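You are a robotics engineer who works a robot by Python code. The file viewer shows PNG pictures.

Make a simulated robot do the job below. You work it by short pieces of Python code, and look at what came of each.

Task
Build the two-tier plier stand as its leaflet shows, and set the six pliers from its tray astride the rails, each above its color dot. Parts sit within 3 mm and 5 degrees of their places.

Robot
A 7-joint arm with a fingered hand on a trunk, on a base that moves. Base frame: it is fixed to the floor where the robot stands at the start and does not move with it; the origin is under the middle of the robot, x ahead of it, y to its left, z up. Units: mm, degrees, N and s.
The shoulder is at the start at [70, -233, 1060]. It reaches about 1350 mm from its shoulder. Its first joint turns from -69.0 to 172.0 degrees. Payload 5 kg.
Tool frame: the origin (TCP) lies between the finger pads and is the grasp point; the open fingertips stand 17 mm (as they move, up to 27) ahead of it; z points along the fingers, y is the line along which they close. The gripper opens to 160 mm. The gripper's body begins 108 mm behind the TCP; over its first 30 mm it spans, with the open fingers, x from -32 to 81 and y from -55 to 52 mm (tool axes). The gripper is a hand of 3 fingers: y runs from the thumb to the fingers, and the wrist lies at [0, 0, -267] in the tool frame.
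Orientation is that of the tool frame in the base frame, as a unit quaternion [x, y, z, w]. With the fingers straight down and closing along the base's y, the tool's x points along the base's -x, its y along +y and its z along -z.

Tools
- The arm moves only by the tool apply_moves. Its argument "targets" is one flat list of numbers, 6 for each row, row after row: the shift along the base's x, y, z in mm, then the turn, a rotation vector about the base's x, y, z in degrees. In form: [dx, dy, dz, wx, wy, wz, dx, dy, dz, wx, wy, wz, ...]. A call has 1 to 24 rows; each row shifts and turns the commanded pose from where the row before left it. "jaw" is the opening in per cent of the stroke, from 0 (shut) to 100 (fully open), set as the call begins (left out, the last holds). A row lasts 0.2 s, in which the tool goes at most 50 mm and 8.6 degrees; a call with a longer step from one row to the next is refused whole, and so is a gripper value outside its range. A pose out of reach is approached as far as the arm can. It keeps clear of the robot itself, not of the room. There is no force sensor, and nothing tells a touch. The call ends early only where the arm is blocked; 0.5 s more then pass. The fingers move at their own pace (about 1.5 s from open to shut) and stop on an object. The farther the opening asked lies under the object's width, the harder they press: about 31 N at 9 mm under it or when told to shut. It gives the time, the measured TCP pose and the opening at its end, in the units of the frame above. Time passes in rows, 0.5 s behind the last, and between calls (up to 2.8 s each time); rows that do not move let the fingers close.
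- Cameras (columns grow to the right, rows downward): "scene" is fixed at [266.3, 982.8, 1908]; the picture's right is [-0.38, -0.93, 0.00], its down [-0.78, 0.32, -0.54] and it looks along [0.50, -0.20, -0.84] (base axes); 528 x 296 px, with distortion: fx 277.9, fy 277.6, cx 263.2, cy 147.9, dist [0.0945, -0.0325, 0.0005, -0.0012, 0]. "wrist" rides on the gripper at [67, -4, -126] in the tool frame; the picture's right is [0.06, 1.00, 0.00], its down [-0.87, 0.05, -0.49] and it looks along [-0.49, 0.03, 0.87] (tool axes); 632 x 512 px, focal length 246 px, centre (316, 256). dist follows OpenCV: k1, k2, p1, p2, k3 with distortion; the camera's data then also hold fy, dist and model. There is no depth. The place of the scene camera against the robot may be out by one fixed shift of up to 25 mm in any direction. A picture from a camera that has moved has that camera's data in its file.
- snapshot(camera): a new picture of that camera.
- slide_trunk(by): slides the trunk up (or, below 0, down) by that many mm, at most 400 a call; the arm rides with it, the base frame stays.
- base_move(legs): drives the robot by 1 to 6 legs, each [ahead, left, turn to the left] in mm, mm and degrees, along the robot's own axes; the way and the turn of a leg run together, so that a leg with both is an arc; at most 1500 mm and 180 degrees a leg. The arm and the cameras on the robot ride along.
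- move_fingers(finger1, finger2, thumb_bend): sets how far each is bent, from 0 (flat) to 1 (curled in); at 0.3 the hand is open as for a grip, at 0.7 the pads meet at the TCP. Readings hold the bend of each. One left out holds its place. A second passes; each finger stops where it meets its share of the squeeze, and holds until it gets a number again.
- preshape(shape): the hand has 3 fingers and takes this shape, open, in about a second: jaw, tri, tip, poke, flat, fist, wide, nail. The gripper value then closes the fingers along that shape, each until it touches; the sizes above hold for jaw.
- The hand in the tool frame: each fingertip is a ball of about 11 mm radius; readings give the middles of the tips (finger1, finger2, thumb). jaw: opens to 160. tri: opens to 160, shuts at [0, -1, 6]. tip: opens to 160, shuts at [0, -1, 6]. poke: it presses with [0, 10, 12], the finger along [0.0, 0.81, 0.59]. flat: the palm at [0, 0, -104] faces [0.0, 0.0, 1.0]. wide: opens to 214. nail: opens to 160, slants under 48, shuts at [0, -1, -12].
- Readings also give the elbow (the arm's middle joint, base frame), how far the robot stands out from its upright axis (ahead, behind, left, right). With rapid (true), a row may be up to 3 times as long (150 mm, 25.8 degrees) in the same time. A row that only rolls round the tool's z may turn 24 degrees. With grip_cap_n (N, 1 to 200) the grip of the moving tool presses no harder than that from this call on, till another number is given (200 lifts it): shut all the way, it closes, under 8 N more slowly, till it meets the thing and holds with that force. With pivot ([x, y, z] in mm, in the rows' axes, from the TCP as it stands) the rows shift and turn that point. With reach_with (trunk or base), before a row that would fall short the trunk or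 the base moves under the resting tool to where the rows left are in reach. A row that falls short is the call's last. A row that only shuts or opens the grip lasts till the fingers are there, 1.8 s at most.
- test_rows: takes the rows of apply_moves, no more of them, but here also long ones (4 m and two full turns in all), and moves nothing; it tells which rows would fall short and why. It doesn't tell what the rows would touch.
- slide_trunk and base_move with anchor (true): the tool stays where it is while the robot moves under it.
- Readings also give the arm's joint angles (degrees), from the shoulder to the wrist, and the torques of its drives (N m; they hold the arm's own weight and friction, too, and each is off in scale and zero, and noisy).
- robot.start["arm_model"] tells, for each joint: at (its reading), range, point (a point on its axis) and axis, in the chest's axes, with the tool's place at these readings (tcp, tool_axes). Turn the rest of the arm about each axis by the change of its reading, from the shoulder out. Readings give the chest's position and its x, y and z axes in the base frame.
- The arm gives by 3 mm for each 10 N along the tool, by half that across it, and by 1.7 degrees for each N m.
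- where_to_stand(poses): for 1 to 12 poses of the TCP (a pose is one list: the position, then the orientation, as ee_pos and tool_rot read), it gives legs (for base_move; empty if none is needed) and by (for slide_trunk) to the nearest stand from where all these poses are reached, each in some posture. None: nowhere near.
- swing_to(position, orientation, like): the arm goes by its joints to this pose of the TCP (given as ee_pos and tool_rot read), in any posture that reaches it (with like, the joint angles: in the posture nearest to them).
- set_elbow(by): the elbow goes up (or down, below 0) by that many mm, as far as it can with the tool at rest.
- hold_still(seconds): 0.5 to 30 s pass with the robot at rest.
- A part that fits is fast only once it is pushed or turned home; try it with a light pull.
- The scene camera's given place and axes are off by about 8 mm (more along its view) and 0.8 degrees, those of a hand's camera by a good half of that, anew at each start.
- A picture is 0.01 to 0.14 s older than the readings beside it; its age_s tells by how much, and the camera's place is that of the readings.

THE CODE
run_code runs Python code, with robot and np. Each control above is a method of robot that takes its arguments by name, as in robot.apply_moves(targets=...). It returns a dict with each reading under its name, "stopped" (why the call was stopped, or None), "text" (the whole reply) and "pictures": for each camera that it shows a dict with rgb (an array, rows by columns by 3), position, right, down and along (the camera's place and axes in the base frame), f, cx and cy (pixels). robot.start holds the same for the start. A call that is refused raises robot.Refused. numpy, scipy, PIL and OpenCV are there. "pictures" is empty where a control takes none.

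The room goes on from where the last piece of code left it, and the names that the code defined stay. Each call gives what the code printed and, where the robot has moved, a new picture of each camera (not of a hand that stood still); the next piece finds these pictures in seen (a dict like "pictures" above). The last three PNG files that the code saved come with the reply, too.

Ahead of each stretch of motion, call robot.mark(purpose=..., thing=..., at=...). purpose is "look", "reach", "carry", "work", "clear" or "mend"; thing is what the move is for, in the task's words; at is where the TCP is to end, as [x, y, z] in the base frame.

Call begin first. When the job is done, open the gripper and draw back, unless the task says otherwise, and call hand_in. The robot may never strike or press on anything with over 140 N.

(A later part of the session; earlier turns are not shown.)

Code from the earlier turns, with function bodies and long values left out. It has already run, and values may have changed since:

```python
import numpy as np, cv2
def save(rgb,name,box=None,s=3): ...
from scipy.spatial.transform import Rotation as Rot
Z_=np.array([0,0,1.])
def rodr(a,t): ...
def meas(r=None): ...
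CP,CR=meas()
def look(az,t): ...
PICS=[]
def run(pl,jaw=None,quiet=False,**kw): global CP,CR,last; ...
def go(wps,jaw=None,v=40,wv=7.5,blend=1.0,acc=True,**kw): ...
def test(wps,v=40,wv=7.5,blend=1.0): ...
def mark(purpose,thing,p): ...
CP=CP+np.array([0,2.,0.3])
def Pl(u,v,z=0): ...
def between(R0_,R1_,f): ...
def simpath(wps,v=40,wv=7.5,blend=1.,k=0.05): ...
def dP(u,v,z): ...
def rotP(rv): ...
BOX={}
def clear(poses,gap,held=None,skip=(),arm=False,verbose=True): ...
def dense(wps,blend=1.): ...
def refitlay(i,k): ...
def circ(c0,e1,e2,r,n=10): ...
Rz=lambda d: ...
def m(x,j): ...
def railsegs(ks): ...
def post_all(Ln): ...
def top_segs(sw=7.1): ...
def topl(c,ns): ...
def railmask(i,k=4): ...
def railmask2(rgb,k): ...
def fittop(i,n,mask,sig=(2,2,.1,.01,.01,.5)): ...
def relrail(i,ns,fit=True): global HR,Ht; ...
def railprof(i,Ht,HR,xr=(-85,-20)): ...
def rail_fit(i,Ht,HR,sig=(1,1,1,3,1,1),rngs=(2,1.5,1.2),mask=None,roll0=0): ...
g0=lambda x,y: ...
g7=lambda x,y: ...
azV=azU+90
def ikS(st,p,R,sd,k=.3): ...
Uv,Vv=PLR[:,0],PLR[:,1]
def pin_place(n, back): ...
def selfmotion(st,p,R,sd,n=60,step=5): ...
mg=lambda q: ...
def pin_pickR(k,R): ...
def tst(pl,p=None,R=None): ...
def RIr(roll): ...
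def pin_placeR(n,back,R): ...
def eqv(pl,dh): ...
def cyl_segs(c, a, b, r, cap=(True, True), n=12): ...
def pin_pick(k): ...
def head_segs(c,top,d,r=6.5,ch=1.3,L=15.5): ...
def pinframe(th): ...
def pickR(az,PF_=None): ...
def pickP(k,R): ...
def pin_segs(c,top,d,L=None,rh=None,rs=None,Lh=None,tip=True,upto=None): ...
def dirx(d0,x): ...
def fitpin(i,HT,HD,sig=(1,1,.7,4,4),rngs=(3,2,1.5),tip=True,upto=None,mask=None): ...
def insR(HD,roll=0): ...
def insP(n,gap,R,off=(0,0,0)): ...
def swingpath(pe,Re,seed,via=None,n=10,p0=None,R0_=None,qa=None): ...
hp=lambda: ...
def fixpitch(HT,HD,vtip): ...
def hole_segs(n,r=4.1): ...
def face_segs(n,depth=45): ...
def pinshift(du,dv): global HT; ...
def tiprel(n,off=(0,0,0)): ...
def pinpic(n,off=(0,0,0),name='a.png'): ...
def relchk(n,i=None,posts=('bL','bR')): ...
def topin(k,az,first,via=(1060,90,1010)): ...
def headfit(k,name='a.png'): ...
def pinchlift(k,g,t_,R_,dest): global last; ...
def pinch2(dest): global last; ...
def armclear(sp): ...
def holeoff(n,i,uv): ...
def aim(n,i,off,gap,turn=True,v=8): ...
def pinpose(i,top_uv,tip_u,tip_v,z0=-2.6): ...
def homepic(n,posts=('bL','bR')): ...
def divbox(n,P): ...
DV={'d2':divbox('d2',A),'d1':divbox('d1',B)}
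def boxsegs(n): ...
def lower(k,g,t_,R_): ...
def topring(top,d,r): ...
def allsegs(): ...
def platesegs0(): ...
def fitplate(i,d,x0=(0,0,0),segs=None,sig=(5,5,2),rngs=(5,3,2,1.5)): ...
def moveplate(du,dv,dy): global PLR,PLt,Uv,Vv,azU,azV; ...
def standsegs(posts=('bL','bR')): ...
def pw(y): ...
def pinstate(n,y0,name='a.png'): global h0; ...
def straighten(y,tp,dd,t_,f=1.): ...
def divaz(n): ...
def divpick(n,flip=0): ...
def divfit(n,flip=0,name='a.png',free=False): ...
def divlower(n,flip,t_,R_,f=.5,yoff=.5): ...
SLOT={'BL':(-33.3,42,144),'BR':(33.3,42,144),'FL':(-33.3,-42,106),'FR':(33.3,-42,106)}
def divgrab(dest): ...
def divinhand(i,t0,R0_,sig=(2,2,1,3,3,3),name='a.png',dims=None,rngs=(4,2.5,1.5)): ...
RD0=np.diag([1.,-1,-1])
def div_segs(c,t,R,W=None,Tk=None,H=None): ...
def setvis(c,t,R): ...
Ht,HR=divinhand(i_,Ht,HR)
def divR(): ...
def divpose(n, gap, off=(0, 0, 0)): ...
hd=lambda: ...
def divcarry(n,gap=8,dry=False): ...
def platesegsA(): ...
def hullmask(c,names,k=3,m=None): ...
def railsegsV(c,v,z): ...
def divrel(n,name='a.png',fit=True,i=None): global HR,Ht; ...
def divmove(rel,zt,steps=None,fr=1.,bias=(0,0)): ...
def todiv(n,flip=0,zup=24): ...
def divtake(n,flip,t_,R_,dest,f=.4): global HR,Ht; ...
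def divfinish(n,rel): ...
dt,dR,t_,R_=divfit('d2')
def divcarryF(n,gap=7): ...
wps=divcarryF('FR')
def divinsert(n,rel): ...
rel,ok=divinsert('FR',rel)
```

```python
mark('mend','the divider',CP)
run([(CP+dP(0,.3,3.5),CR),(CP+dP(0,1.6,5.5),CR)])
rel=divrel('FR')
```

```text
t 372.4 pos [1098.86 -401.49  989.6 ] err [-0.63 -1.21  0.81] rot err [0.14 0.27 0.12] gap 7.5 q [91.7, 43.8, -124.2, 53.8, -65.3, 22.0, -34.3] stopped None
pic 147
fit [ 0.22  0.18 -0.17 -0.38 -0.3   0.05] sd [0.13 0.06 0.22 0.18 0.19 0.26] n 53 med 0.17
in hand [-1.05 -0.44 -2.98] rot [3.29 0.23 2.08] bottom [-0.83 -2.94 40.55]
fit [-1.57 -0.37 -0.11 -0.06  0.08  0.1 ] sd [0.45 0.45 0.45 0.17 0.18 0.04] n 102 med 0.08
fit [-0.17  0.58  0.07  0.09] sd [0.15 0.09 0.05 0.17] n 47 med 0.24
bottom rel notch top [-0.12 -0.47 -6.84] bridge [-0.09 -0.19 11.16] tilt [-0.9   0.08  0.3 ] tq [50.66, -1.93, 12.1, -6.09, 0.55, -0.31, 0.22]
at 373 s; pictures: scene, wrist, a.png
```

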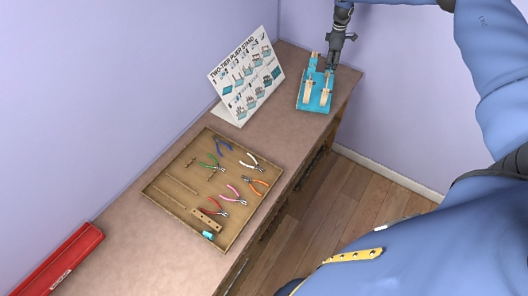

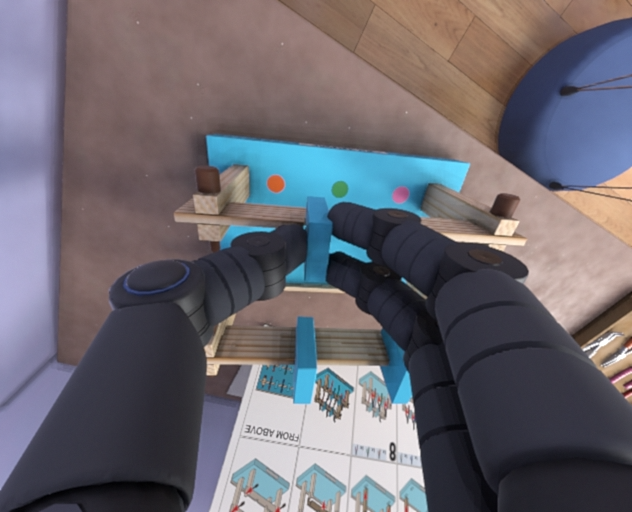

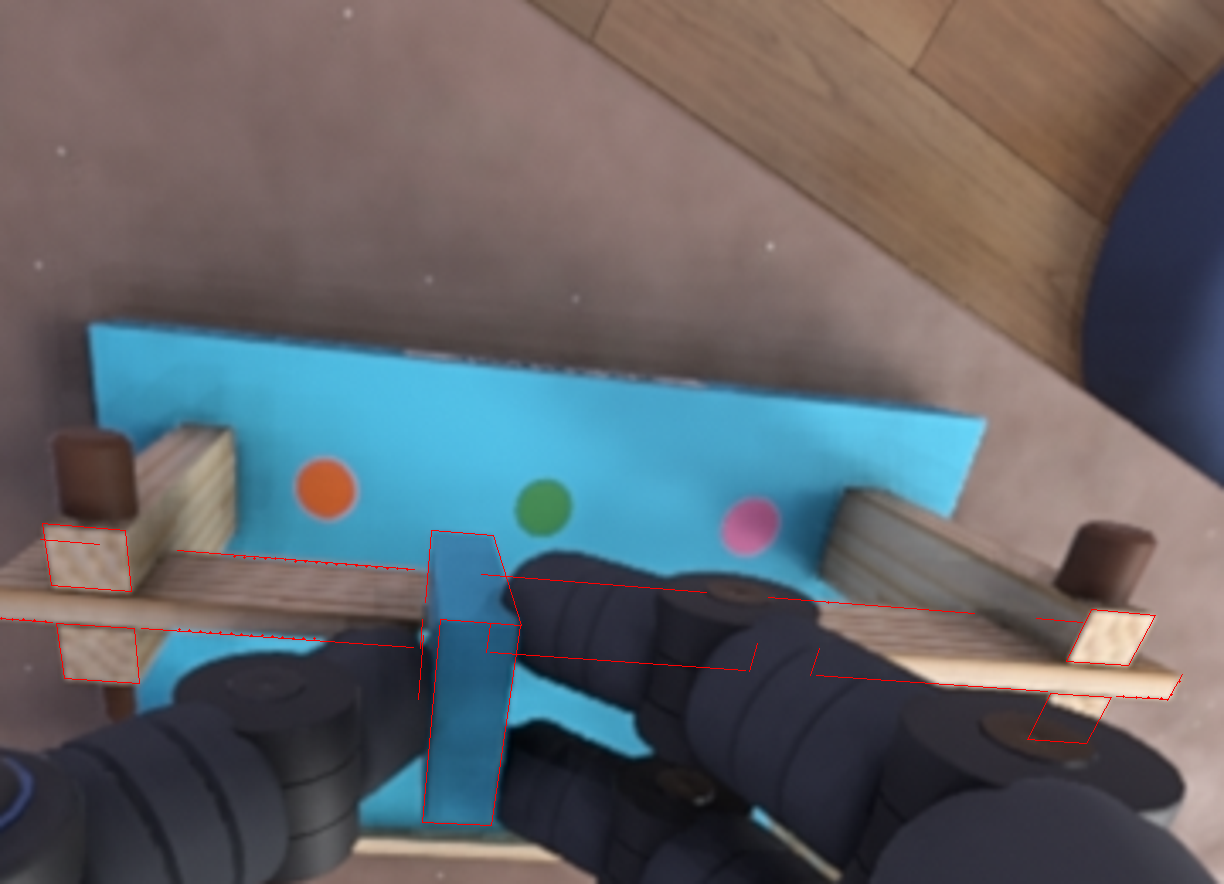

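```python
run([(CP+dP(0,1.,0),rotP([.5,0,0])@CR)]);rel=divrel('FR',None)
if abs(rel[0][1]-.35)<.6:
    b=rel[0];divmove(rel,-11.5,[.25,.5,.75,1],bias=(b[0]*.5,b[1]+(.35-b[1])*.3),fr=.3);rel=divrel('FR')
```

```text
t 373.1 pos [1099.06 -399.44  988.6 ] err [-1.37  0.49 -0.19] rot err [-0.11  0.05  0.2 ] gap 7.5 q [91.7, 44.3, -123.8, 54.5, -64.7, 21.5, -34.0] stopped None
pic 148
fit [-0.06 -0.04 -0.14 -0.05 -0.07  0.28] sd [0.13 0.06 0.24 0.18 0.19 0.26] n 51 med 0.2
in hand [-1.11 -0.41 -2.83] rot [3.24 0.3  1.8 ] bottom [-0.84 -2.87 40.7 ]
fit [-0.78 -0.68  1.29 -0.04  0.02  0.05] sd [0.45 0.45 0.45 0.17 0.18 0.04] n 104 med 0.08
fit [-0.11  0.33  0.02  0.05] sd [0.15 0.1  0.05 0.17] n 48 med 0.31
bottom rel notch top [ 0.    1.13 -6.55] bridge [-0.04  1.21 11.45] tilt [-0.26 -0.13  0.63] tq [48.28, -3.5, 11.76, -6.46, 0.46, -0.29, 0.36]
at 373 s; pictures: scene, wrist
```

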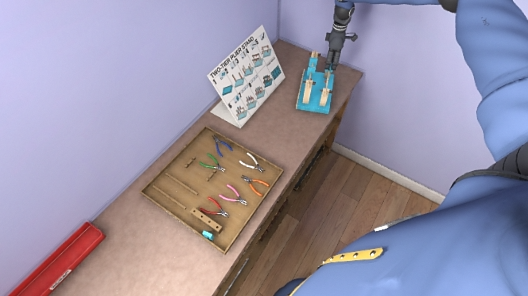

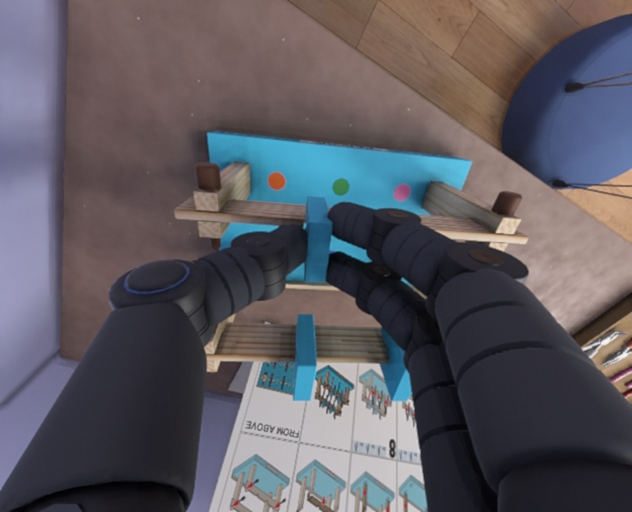

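```python
b=rel[0];divmove(rel,-10.5,[.25,.5,.75,1],bias=(0,.75),fr=0);rel=divrel('FR')
```

```text
move [-0.   -0.38 -3.95]
t 374.2 pos [1098.57 -400.68  985.4 ] err [-1.5  -0.62  0.56] rot err [-0.11  0.05  0.2 ] gap 7.5 q [91.4, 44.1, -123.7, 54.1, -64.5, 21.6, -34.1] stopped None
pic 149
fit [-0.07 -0.03 -0.25  0.13 -0.1  -0.19] sd [0.13 0.06 0.23 0.17 0.2  0.26] n 54 med 0.19
in hand [-1.18 -0.39 -2.58] rot [3.36 0.4  1.99] bottom [-0.83 -2.94 40.94]
fit [-0.68 -0.32  0.41 -0.02  0.06  0.07] sd [0.43 0.44 0.42 0.17 0.18 0.04] n 104 med 0.08
fit [-0.06  1.07  0.36  0.04] sd [0.15 0.09 0.04 0.17] n 48 med 0.29
bottom rel notch top [  0.72   0.13 -10.17] bridge [0.63 0.25 7.83] tilt [-0.38 -0.28  0.12] tq [49.84, -2.02, 11.78, -6.24, 0.52, -0.58, 0.22]
at 374 s; pictures: scene, wrist, a.png
```

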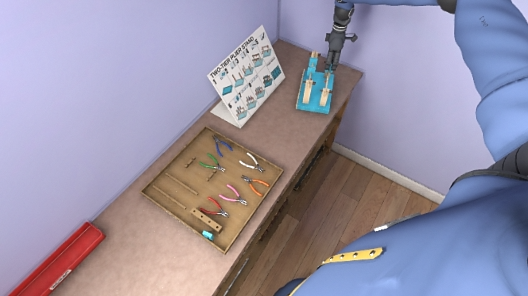

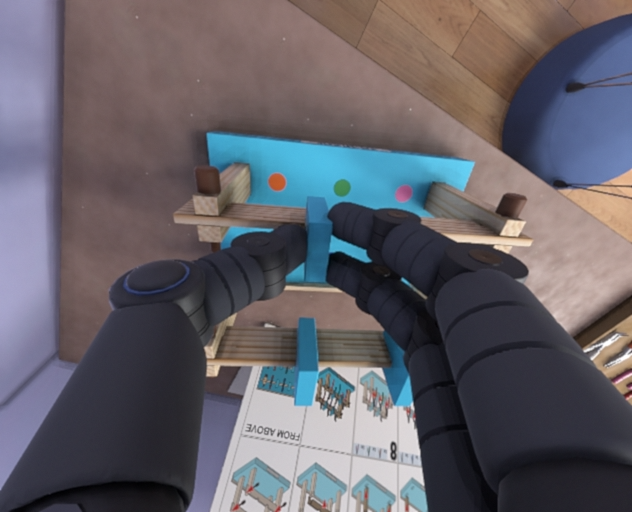

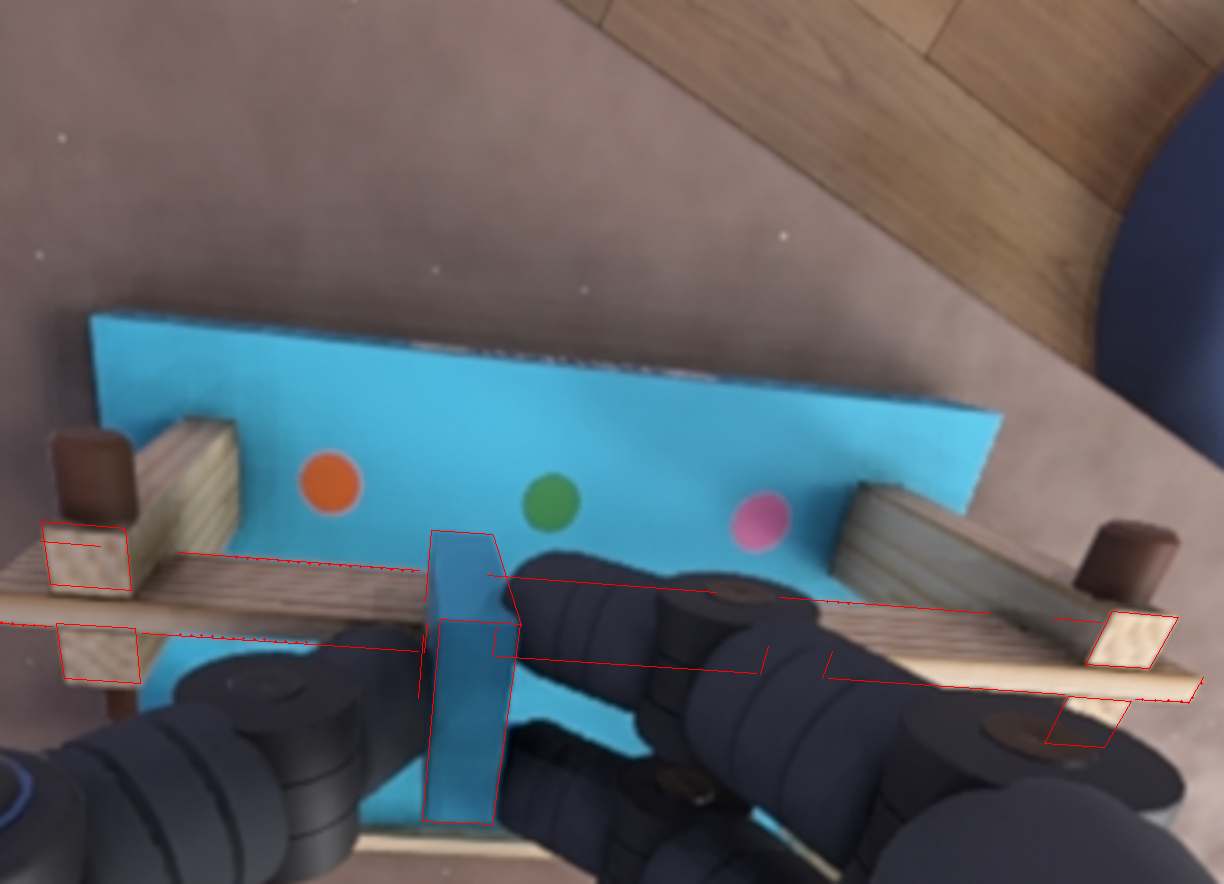

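```python
divmove(rel,-21.3,[.12,.3,.5,.7,.87,1],bias=(.25,-.3),fr=.3);rel=divrel('FR')
```

```text
move [ -0.41  -0.51 -11.13]
t 375.7 pos [1098.56 -402.99  974.5 ] err [-0.88 -3.12  0.79] rot err [-0.23  0.13  0.24] gap 7.5 q [90.4, 43.8, -123.6, 53.3, -63.9, 21.7, -34.3] stopped None
pic 150
fit [-0.03  0.02  0.03  0.06  0.01 -0.14] sd [0.14 0.06 0.28 0.18 0.2  0.26] n 49 med 0.18
in hand [-1.22 -0.41 -2.61] rot [3.43 0.38 2.13] bottom [-0.88 -3.01 40.92]
fit [ 0.15  0.36  1.12  0.   -0.04  0.06] sd [0.41 0.41 0.42 0.17 0.18 0.04] n 107 med 0.08
fit [ 0.6   1.02  0.3  -0.12] sd [0.18 0.11 0.04 0.22] n 39 med 0.17
bottom rel notch top [  0.69  -0.14 -20.32] bridge [ 0.59 -0.05 -2.32] tilt [-0.28 -0.32  0.03] tq [50.19, -1.09, 11.96, -5.15, 0.57, -0.37, 0.1]
at 376 s; pictures: scene, wrist, a.png
```

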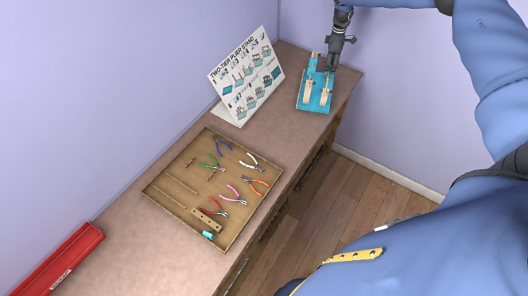

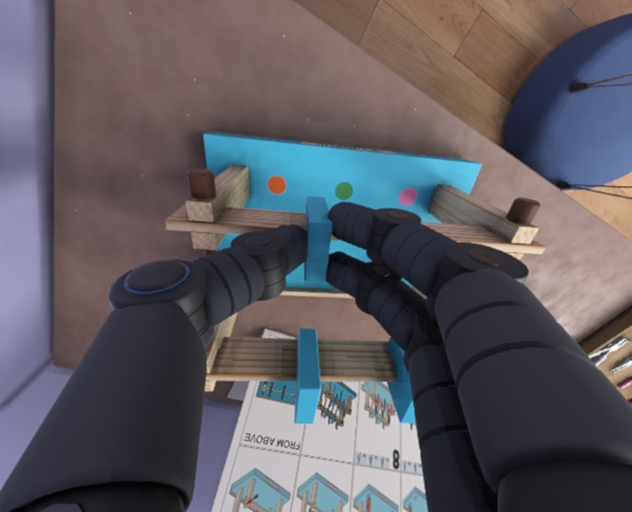

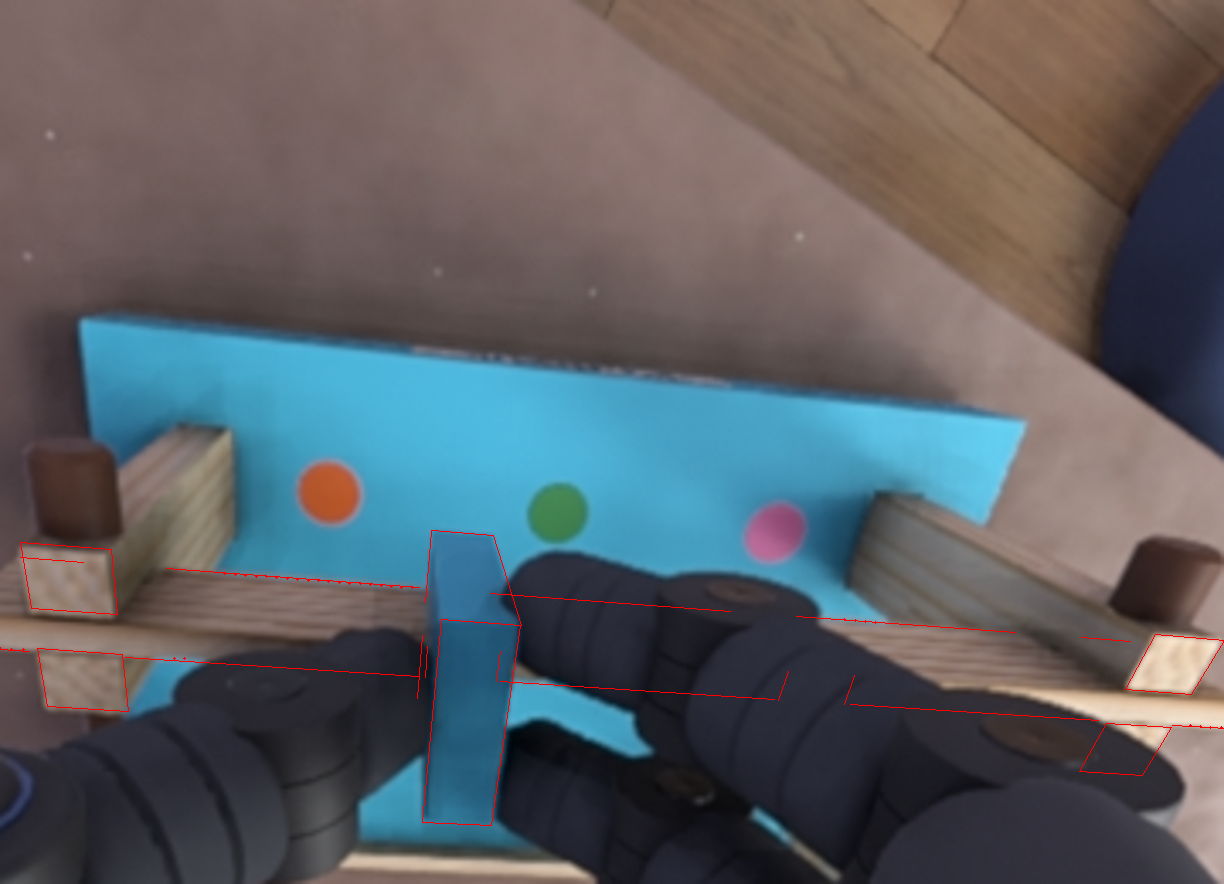

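```python
divfinish('FR',rel)
```

```text
move [-0.36 -0.72 -1.08]
t 376.3 pos [1096.69 -400.6   975.4 ] err [-1.96 -0.81  2.76] rot err [-0.24  0.01  0.23] gap 7.5 q [90.4, 43.9, -123.6, 53.5, -63.8, 21.5, -34.1] stopped None
t 377.6 pos [1098.79 -400.71  976.7 ] err [ 0.14 -0.93  3.36] rot err [-0.24  0.01  0.23] gap 31.7 q [90.5, 44.0, -123.6, 53.6, -63.8, 21.5, -34.2] stopped None
t 378.8 pos [1097.54 -400.94 1001.7 ] err [-1.11 -1.16  0.36] rot err [-0.12  0.    0.29] gap 26.8 q [92.5, 44.8, -123.3, 55.1, -65.7, 21.2, -34.3] stopped None
pic 151
fit [-0.6   0.24  0.16 -0.02  0.04  0.06] sd [0.43 0.47 0.41 0.17 0.16 0.04] n 110 med 0.07
fit [-0.23  0.96  0.81 -1.13  0.27  1.23] sd [0.24 0.09 0.56 0.2  0.27 0.3 ] n 62 med 0.38
divider top vs nominal [0.96 0.23 0.81] tilt [-1.13  0.27  1.23]
at 379 s; pictures: scene, wrist, a.png
```

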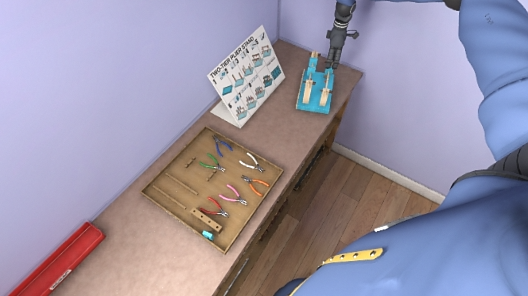

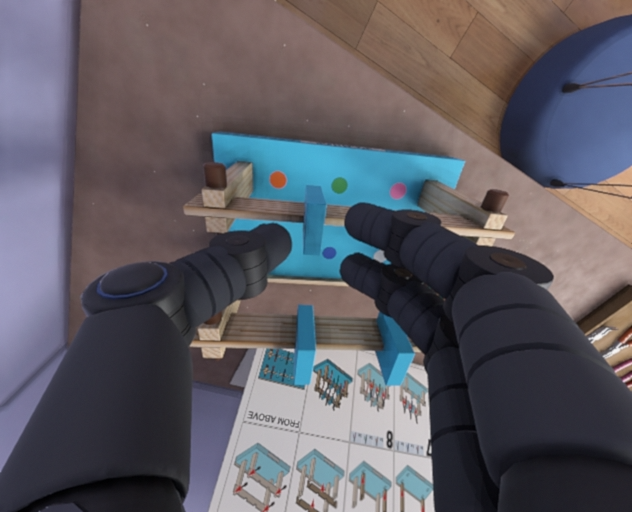

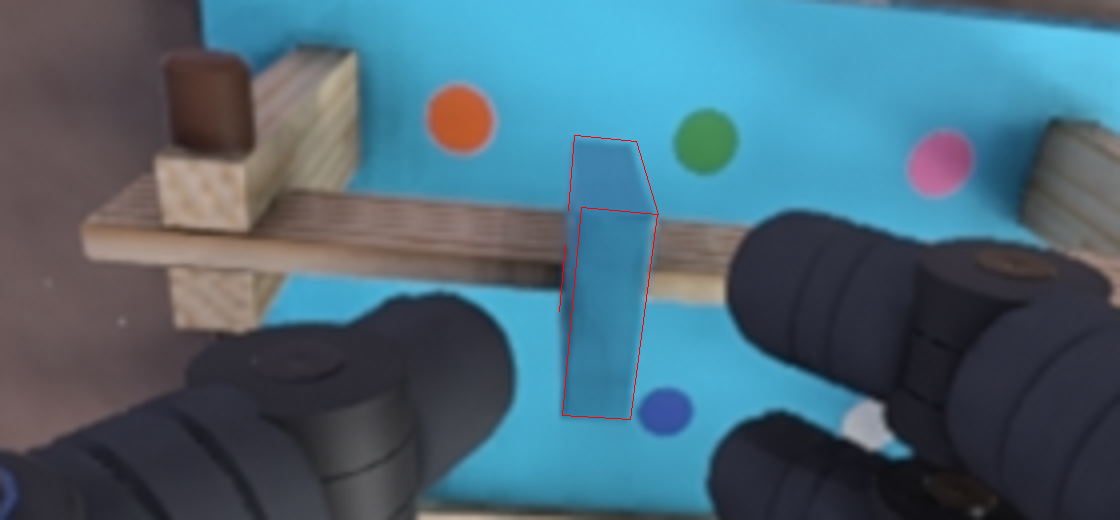

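```python
pk,Rk=divpick('d1',180);pk=pk+Z_*2
def rz(a): return rodr(Z_,np.radians(a))
Rd=look(divaz('d1'),0)
wps=[(CP+Z_*22-Vv*10-Uv*10,CR),(np.array([1030,-170,1030.]),rz(45)@look(azV,0)),(np.array([1070,170,1000.]),rz(105)@look(azV,0)),(pk+Z_*75+np.array([0,-25,0]),Rk),(pk+Z_*20,Rk)]
clear(dense(wps,1.2),20);armclear(simpath(wps,48,8.3,1.2));test(wps,48,8.3,1.2)
```

```text
clear 100 {'tray': (33.0, 99, [15.0, 21.0, 6.0]), 'rF': (37.5, 0, [0.0, -22.0, 4.0]), 'holder': (15.4, 99, [-15.0, 21.0, 6.0]), 'pbL': (36.2, 16, [0.0, -22.0, 4.0]), 'd1': (12.0, 99, [-15.0, 21.0, 6.0]), 'DFR': (21.6, 0, [0.0, -22.0, 4.0])}
arm min l [-250. -381. -408. -405.] min z [1459. 1251. 1158. 1103.] margin 15.0 end [  85.   -8. -121.   98.  -61.   -9. -109.    0.]
24 every row is in reach
fingertips at the last pose, as now bent (base frame): [[645.0, 1072.0, 887.0], [623.0, 1051.0, 887.0], [599.0, 1097.0, 888.0]]
at 379 s; pictures: scene, wrist
```

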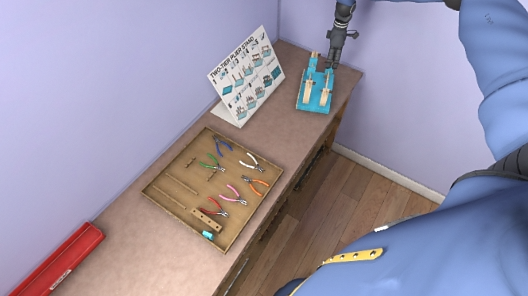

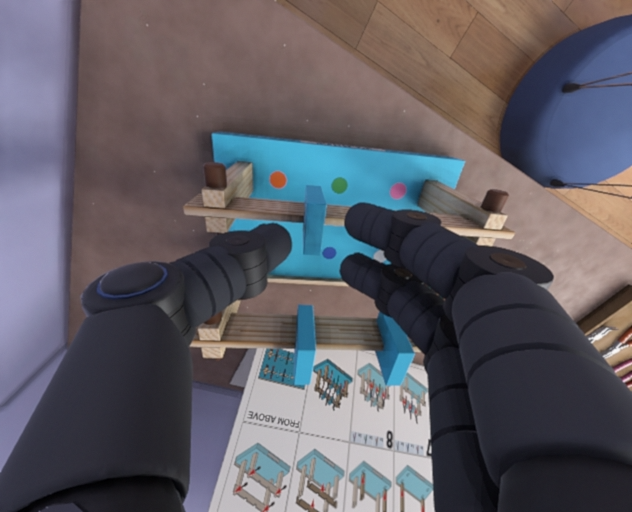

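```python
import inspect
clear(dense(wps,1.2),18,skip=('DFR',))
mark('reach','a divider',pk)
go(wps,v=48,wv=8.3,blend=1.2,jaw=11)
t,R,tt,RR=divfit('d1',180)
```

```text
clear 100 {'tray': (33.0, 99, [15.0, 20.0, 6.0]), 'rF': (37.6, 0, [0.0, -21.0, 4.0]), 'holder': (15.6, 99, [-15.0, 20.0, 6.0]), 'pbL': (36.5, 16, [0.0, -21.0, 4.0]), 'd1': (11.3, 99, [15.0, 20.0, 6.0])}
t 384.8 pos [1117.74  537.21  892.1 ] err [-3.75 -1.56  1.1 ] rot err [ 0.11 -0.02 -0.07] gap 17.3 q [86.5, -8.4, -122.0, 99.8, -59.4, -8.7, -107.9] stopped None
pic 152
fit [-1.02  1.82 -0.43 -0.2  -0.   -0.   -0.  ] sd [0.11 0.07 0.26 0.28 0.01 0.01 0.01] n 54 med 0.3
div [1120.38  541.08  868.57] 9.461215301480683 in tool [ 2.49 -3.68 23.13]
at 385 s; pictures: scene, wrist, a.png
```

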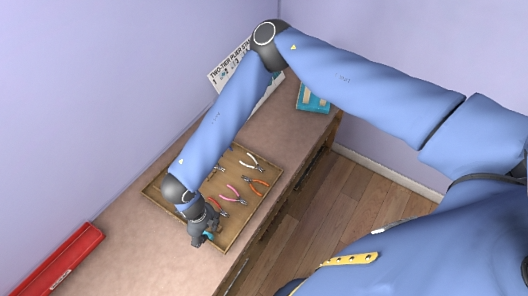

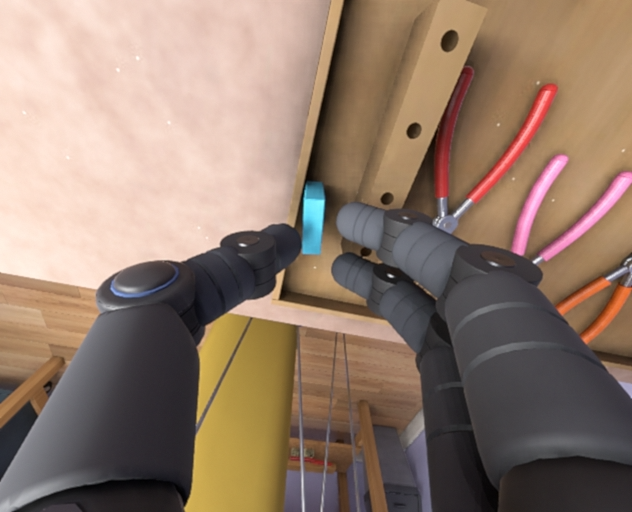

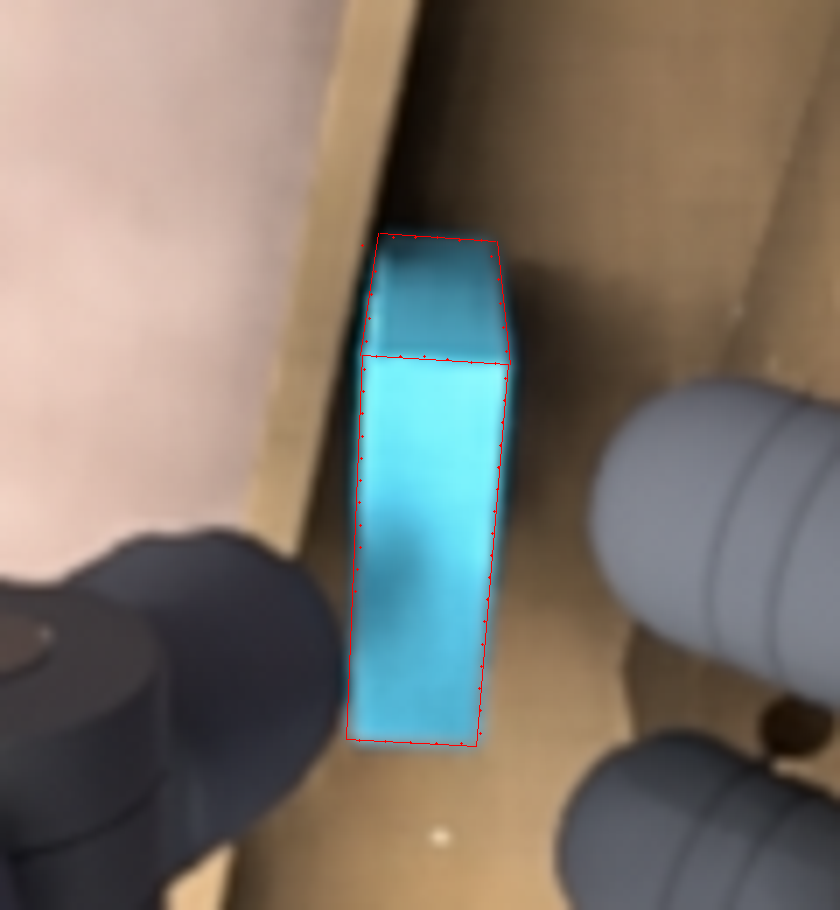

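```python
Rk=look(divaz('d1')+180,0);pk=DV['d1'][0]*[1,1,0]+Z_*871+Rk[:,1]*.5
e=tt-CP;Rc=Rk@RR.T@CR;tgt=pk-e*.5+Z_*12
go([(tgt,Rc)],v=10)
t,R,tt,RR=divfit('d1',180)
```

```text
t 385.8 pos [1120.1   539.23  883.4 ] err [-1.84 -2.24  0.75] rot err [0.07 0.1  0.16] gap 17.3 q [85.8, -8.7, -122.4, 98.8, -59.1, -8.9, -108.3] stopped None
pic 153
fit [ 0.06 -0.42 -0.6   0.2  -0.   -0.01 -0.  ] sd [0.12 0.06 0.24 0.24 0.01 0.01 0.01] n 64 med 0.35
div [1120.44  540.66  868.4 ] 9.660273672608424 in tool [ 0.37 -1.33 15.46]
at 386 s; pictures: scene, wrist, a.png
```

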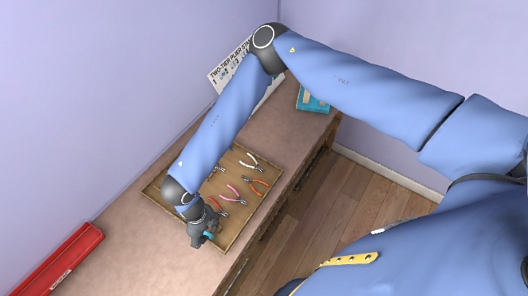

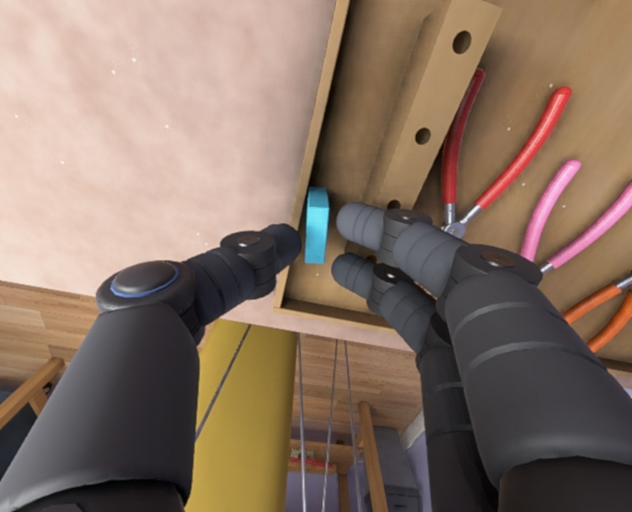

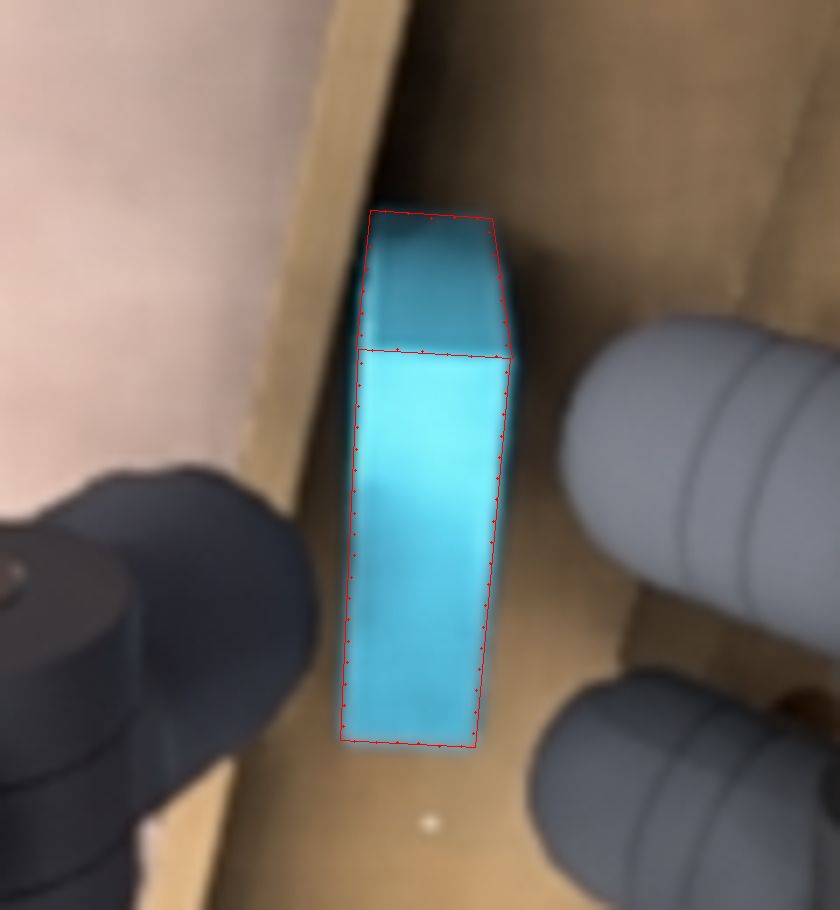

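```python
tgt=CP-Z_*13.2+CR[:,1]*(-.6)
go([(tgt,CR)],v=9)
t,R,tt,RR=divfit('d1',180)
```

```text
t 386.9 pos [1119.71  540.59  870.3 ] err [-2.13 -1.46  0.85] rot err [-0.04  0.12  0.16] gap 17.1 q [83.7, -8.6, -122.3, 97.3, -59.6, -10.1, -109.7] stopped None
pic 154
fit [-0.34 -0.22 -0.72 -0.11  0.   -0.01 -0.  ] sd [0.11 0.06 0.23 0.23 0.01 0.01 0.01] n 70 med 0.38
div [1120.1   540.43  868.28] 9.55473676768889 in tool [ 0.57 -0.3   2.46]
at 387 s; pictures: scene, wrist, a.png
```

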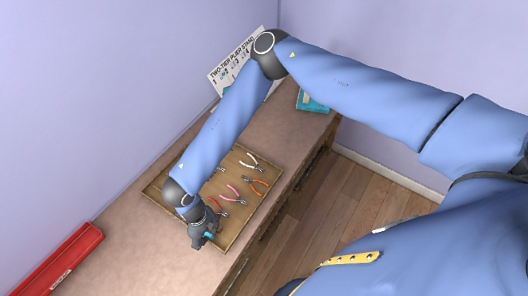

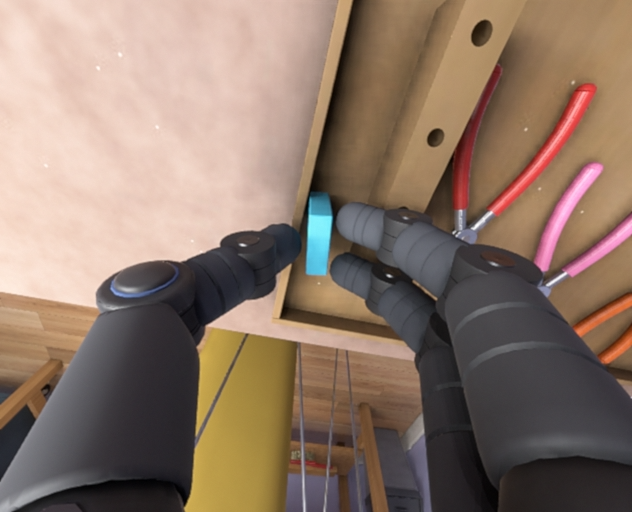

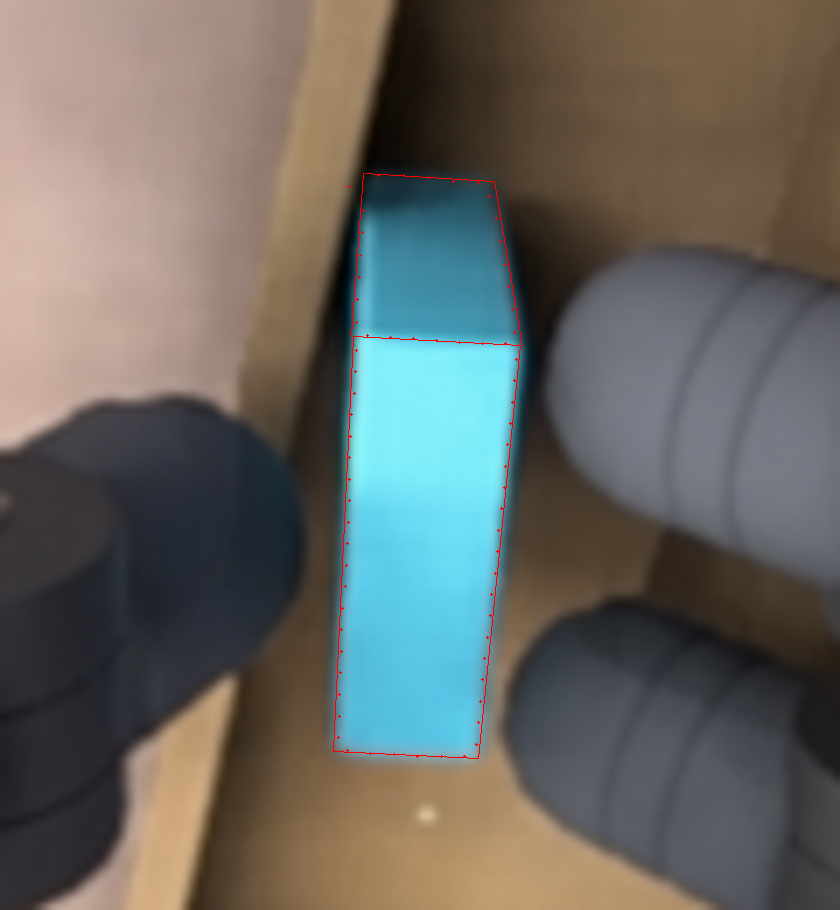

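```python
run([(CP-Z_*1.8,CR)])
dest=Pl(*SLOT['FL'])+Z_*18
divgrab(dest);BOX.pop('d1')
i=len(PICS)-1
Ht,HR=divinhand(i,np.array([.5,-.3,.7]),Rot.from_rotvec([2,0,1],degrees=True).as_matrix()@RD0)
Ht,HR=divinhand(i,Ht,HR)
wps=divcarryF('FL')
sp=simpath(wps,48,8.3,1.2);print(sp[::3].round())
```

```text
t 387.6 pos [1121.33  539.96  870.4 ] err [-0.51 -2.1   2.75] rot err [-0.04  0.12  0.16] gap 16.8 q [83.6, -8.6, -122.4, 97.1, -59.6, -10.1, -109.8] stopped None
t 388.9 pos [1120.53  540.02  869.2 ] err [-1.31 -2.03  1.55] rot err [ 0.05 -0.01  0.16] gap 7.2 q [83.6, -8.6, -122.4, 97.2, -59.5, -10.2, -109.8] stopped None
[[15.3, 14.9, 6.4], [-15.6, 13.4, 6.2], [0.2, -14.8, 4.5]]
pic 155
t 390.1 pos [1120.23  538.53  910.4 ] err [-1.61 -3.52  2.75] rot err [ 0.05 -0.01  0.16] gap 6.4 q [86.4, -7.9, -120.1, 100.2, -61.4, -8.8, -107.8] stopped None
[[15.3, 14.9, 6.4], [-15.6, 13.4, 6.2], [0.5, -14.4, 4.7]]
pic 156
fit [-0.15 -0.2   0.92  0.16  0.63  0.7 ] sd [0.17 0.06 0.33 0.15 0.2  0.27] n 56 med 0.14
in hand [ 0.35 -0.07 -0.21] rot [ 2.16 -0.62  0.29] bottom [-0.12 -1.71 43.36]
fit [ 0.06  0.01  0.11 -0.01  0.02  0.01] sd [0.16 0.06 0.33 0.15 0.19 0.27] n 56 med 0.14
in hand [ 0.4  -0.07 -0.32] rot [ 2.15 -0.64  0.28] bottom [-0.08 -1.71 43.24]
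clear 101 {'tray': (32.6, 0, 'held'), 'fL': (37.1, 93, 'held'), 'rF': (7.0, 100, 'held'), 'holder': (27.9, 0, 'held'), 'pbL': (37.2, 91, 'held')}
arm min l [-248. -329. -347. -346.] min z [1489. 1286. 1192. 1137.] margin 16.0 end [  93.   50. -120.   69.  -66.   13.  -25.    0.]
[[  87.   -7. -119.  101.  -62.   -8. -107.    0.]
 [  90.    3. -118.  109.  -64.   -9.  -88.    0.]
 [  92.   14. -118.  114.  -64.   -9.  -69.    0.]
 [  93.   25. -118.  117.  -65.   -8.  -53.    0.]
 [  95.   37. -119.  117.  -66.   -6.  -41.    0.]
 [  97.   48. -119.  113.  -67.   -3.  -30.    0.]
 [  99.   56. -119.  105.  -68.    1.  -20.    0.]
 [  98.   55. -119.   87.  -68.    7.  -21.    0.]
 [  93.   50. -120.   69.  -66.   13.  -25.    0.]]
at 390 s; pictures: scene, wrist, a.png
```

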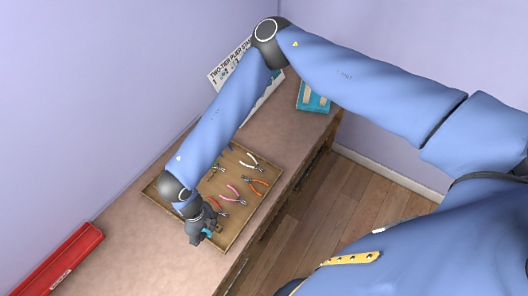

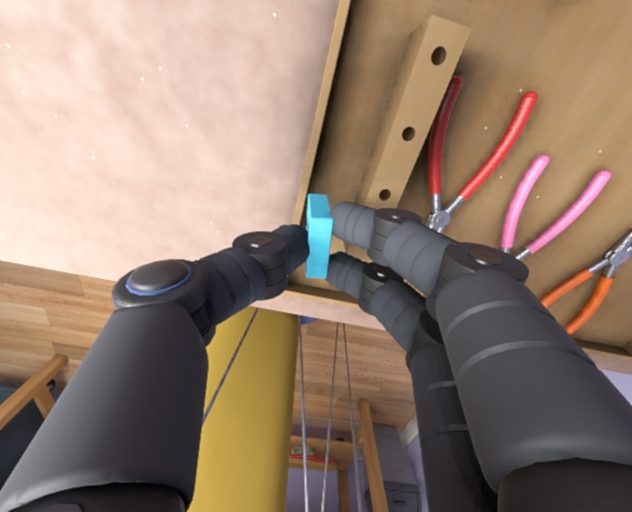

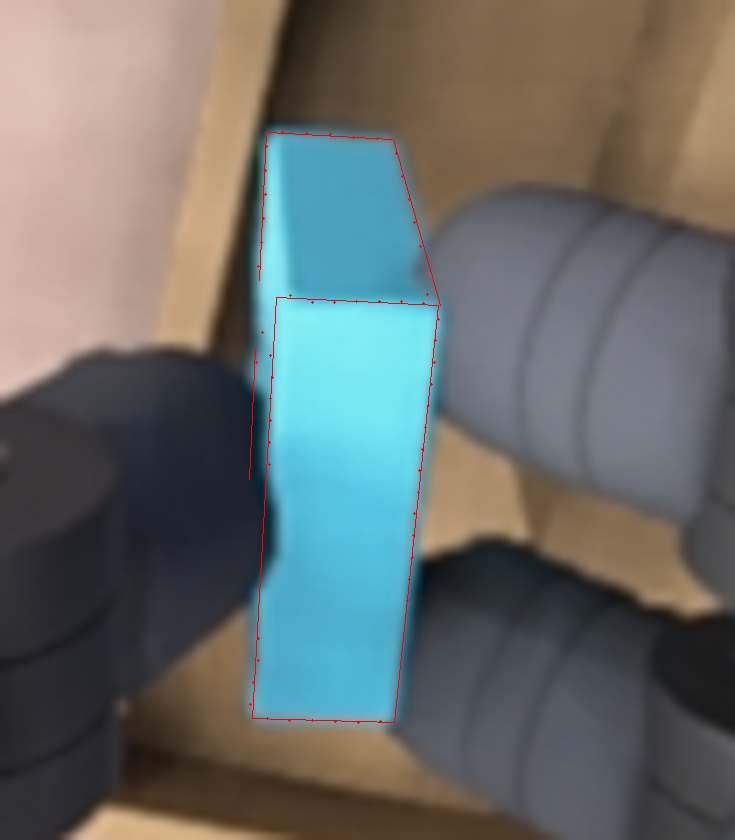

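```python
go(wps,v=48,wv=8.3,blend=1.2)
rel=divrel('FL')
```

```text
t 395.9 pos [1066.09 -334.54 1022.3 ] err [-3.05 -0.16 -0.84] rot err [-0.11  0.05  0.31] gap 6.3 q [93.2, 52.4, -115.1, 72.7, -70.3, 9.6, -25.1] stopped None
t 396.9 pos [1073.86 -339.65 1005.3 ] err [-0.9  -0.58 -0.46] rot err [-0.11  0.04  0.43] gap 6.4 q [91.6, 51.2, -115.1, 70.2, -69.2, 10.0, -25.9] stopped None
pic 157
fit [-0.29 -0.12  0.2   0.4  -0.5  -0.47] sd [0.13 0.07 0.29 0.17 0.19 0.25] n 50 med 0.28
in hand [ 0.11  0.06 -0.52] rot [ 2.55 -0.15  0.76] bottom [ 0.01 -1.88 43.04]
fit [-0.47 -0.38  0.53 -0.01  0.02  0.06] sd [0.47 0.5  0.48 0.17 0.17 0.04] n 99 med 0.08
fit [ 0.09  0.56  0.06 -0.01] sd [0.23 0.1  0.06 0.22] n 64 med 0.26
bottom rel notch top [-0.14 -2.36  7.61] bridge [-0.29 -2.17 25.6 ] tilt [-0.58 -0.48 -0.02] tq [45.9, -2.47, 14.66, -2.59, 0.46, -0.47, 0.33]
at 397 s; pictures: scene, wrist, a.png
```

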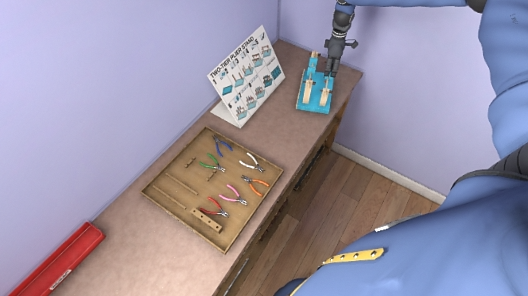

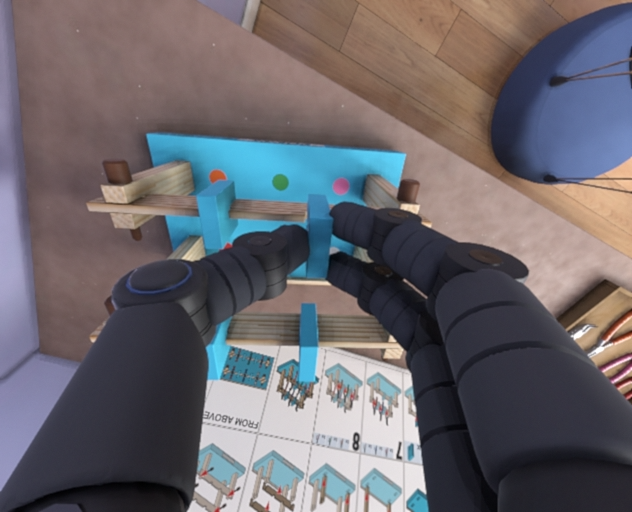

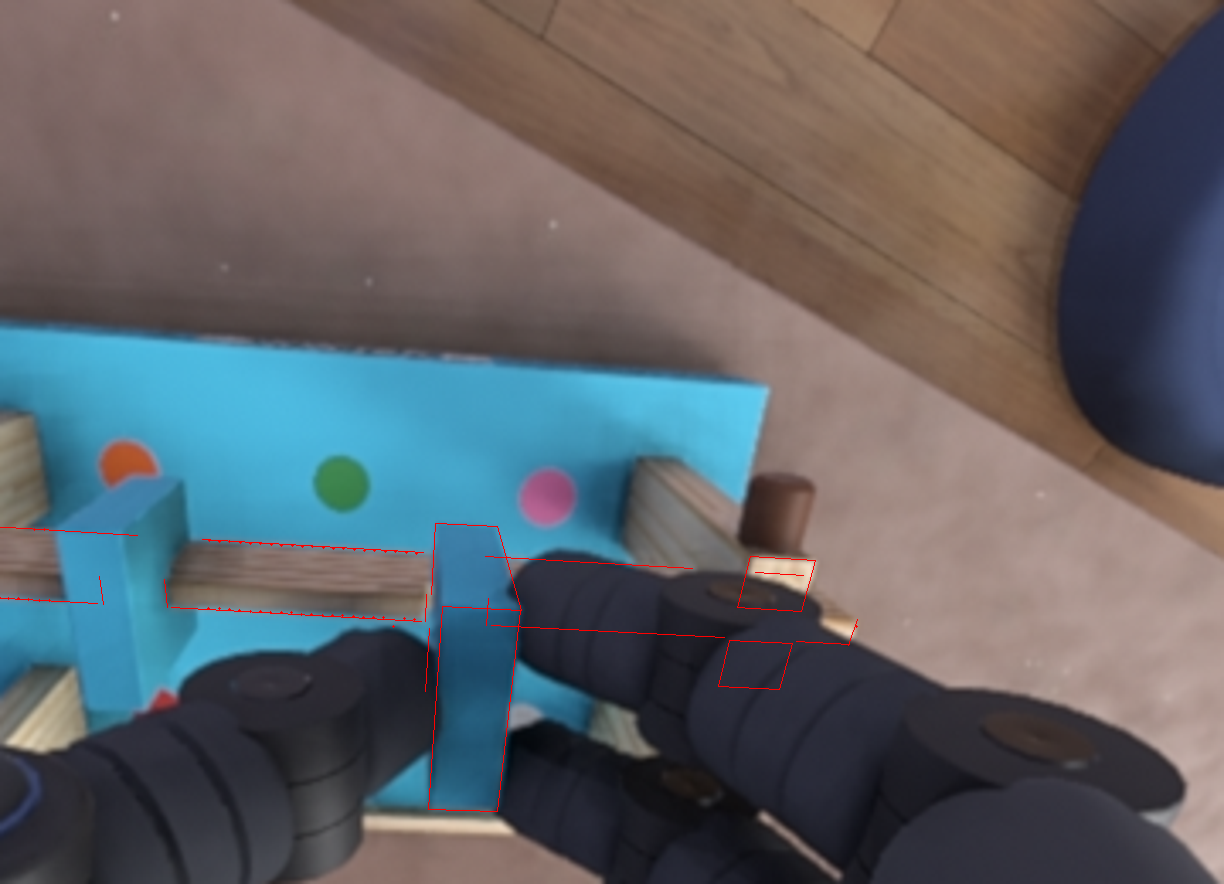

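```python
rel,ok=divinsert('FL',rel);print(ok)
```

```text
move [ 0.37  1.25 -6.4 ]
t 398.0 pos [1074.87 -338.53 1000.6 ] err [-1.18  0.45  1.24] rot err [0.14 0.02 0.4 ] gap 6.4 q [91.1, 50.9, -114.9, 69.2, -68.9, 10.9, -26.5] stopped None
pic 158
fit [-0.06  0.07  0.24  0.07 -0.27 -0.2 ] sd [0.13 0.06 0.26 0.17 0.19 0.25] n 52 med 0.21
in hand [ 0.06 -0.   -0.76] rot [2.61 0.12 0.97] bottom [ 0.16 -1.99 42.79]
fit [-0.98 -0.61 -0.17 -0.03  0.07  0.02] sd [0.47 0.49 0.49 0.17 0.18 0.04] n 100 med 0.09
fit [ 0.21  0.46  0.06 -0.08] sd [0.28 0.11 0.06 0.26] n 64 med 0.27
bottom rel notch top [ 0.11 -1.4   2.45] bridge [ 0.13 -1.27 20.45] tilt [-0.41  0.06 -0.26] tq [45.45, -2.3, 14.88, -3.1, 0.66, -0.35, 0.16]
move [-0.11  0.77 -1.25]
t 398.6 pos [1075.78 -339.16 1000.3 ] err [-0.96 -0.55  2.19] rot err [ 0.01 -0.11  0.29] gap 6.4 q [90.9, 51.3, -114.7, 69.9, -68.3, 10.5, -26.3] stopped None
pic 159
fit [0.07 0.03 0.22 0.   0.03 0.03] sd [0.13 0.06 0.28 0.16 0.19 0.26] n 55 med 0.28
in hand [ 0.12 -0.02 -0.98] rot [2.61 0.09 0.94] bottom [ 0.21 -2.   42.57]
fit [-1.39 -0.61 -0.44 -0.02  0.09  0.04] sd [0.45 0.48 0.46 0.17 0.18 0.04] n 102 med 0.08
fit [ 0.24  0.5   0.07 -0.08] sd [0.27 0.11 0.06 0.25] n 68 med 0.25
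bottom rel notch top [ 0.05 -0.24  1.49] bridge [-0.   -0.26 19.49] tilt [ 0.06 -0.17 -0.22] tq [46.0, -0.87, 14.77, -2.36, 0.46, -0.26, 0.22]
move [  0.04   0.35 -13.49]
t 399.9 pos [1075.06 -340.37  987.4 ] err [-2.01 -1.84  2.78] rot err [-0.08 -0.29  0.05] gap 6.4 q [89.8, 51.0, -114.6, 69.0, -67.4, 10.5, -26.6] stopped None
pic 160
fit [ 0.02 -0.04 -0.06  0.12 -0.   -0.18] sd [0.13 0.06 0.28 0.18 0.19 0.25] n 51 med 0.21
in hand [ 0.14  0.01 -0.92] rot [2.73 0.09 1.13] bottom [ 0.23 -2.06 42.63]
fit [-0.88  0.01 -1.02 -0.01  0.08  0.11] sd [0.43 0.45 0.43 0.17 0.18 0.04] n 106 med 0.08
fit [ 0.49  0.97 -0.33 -0.13] sd [0.32 0.12 0.06 0.29] n 57 med 0.23
bottom rel notch top [  0.85  -1.46 -11.47] bridge [ 0.74 -1.5   6.53] tilt [ 0.14 -0.34 -0.01] tq [46.13, -0.74, 13.46, -3.07, 0.46, -0.3, 0.15]
True
at 400 s; pictures: scene, wrist, a.png
```

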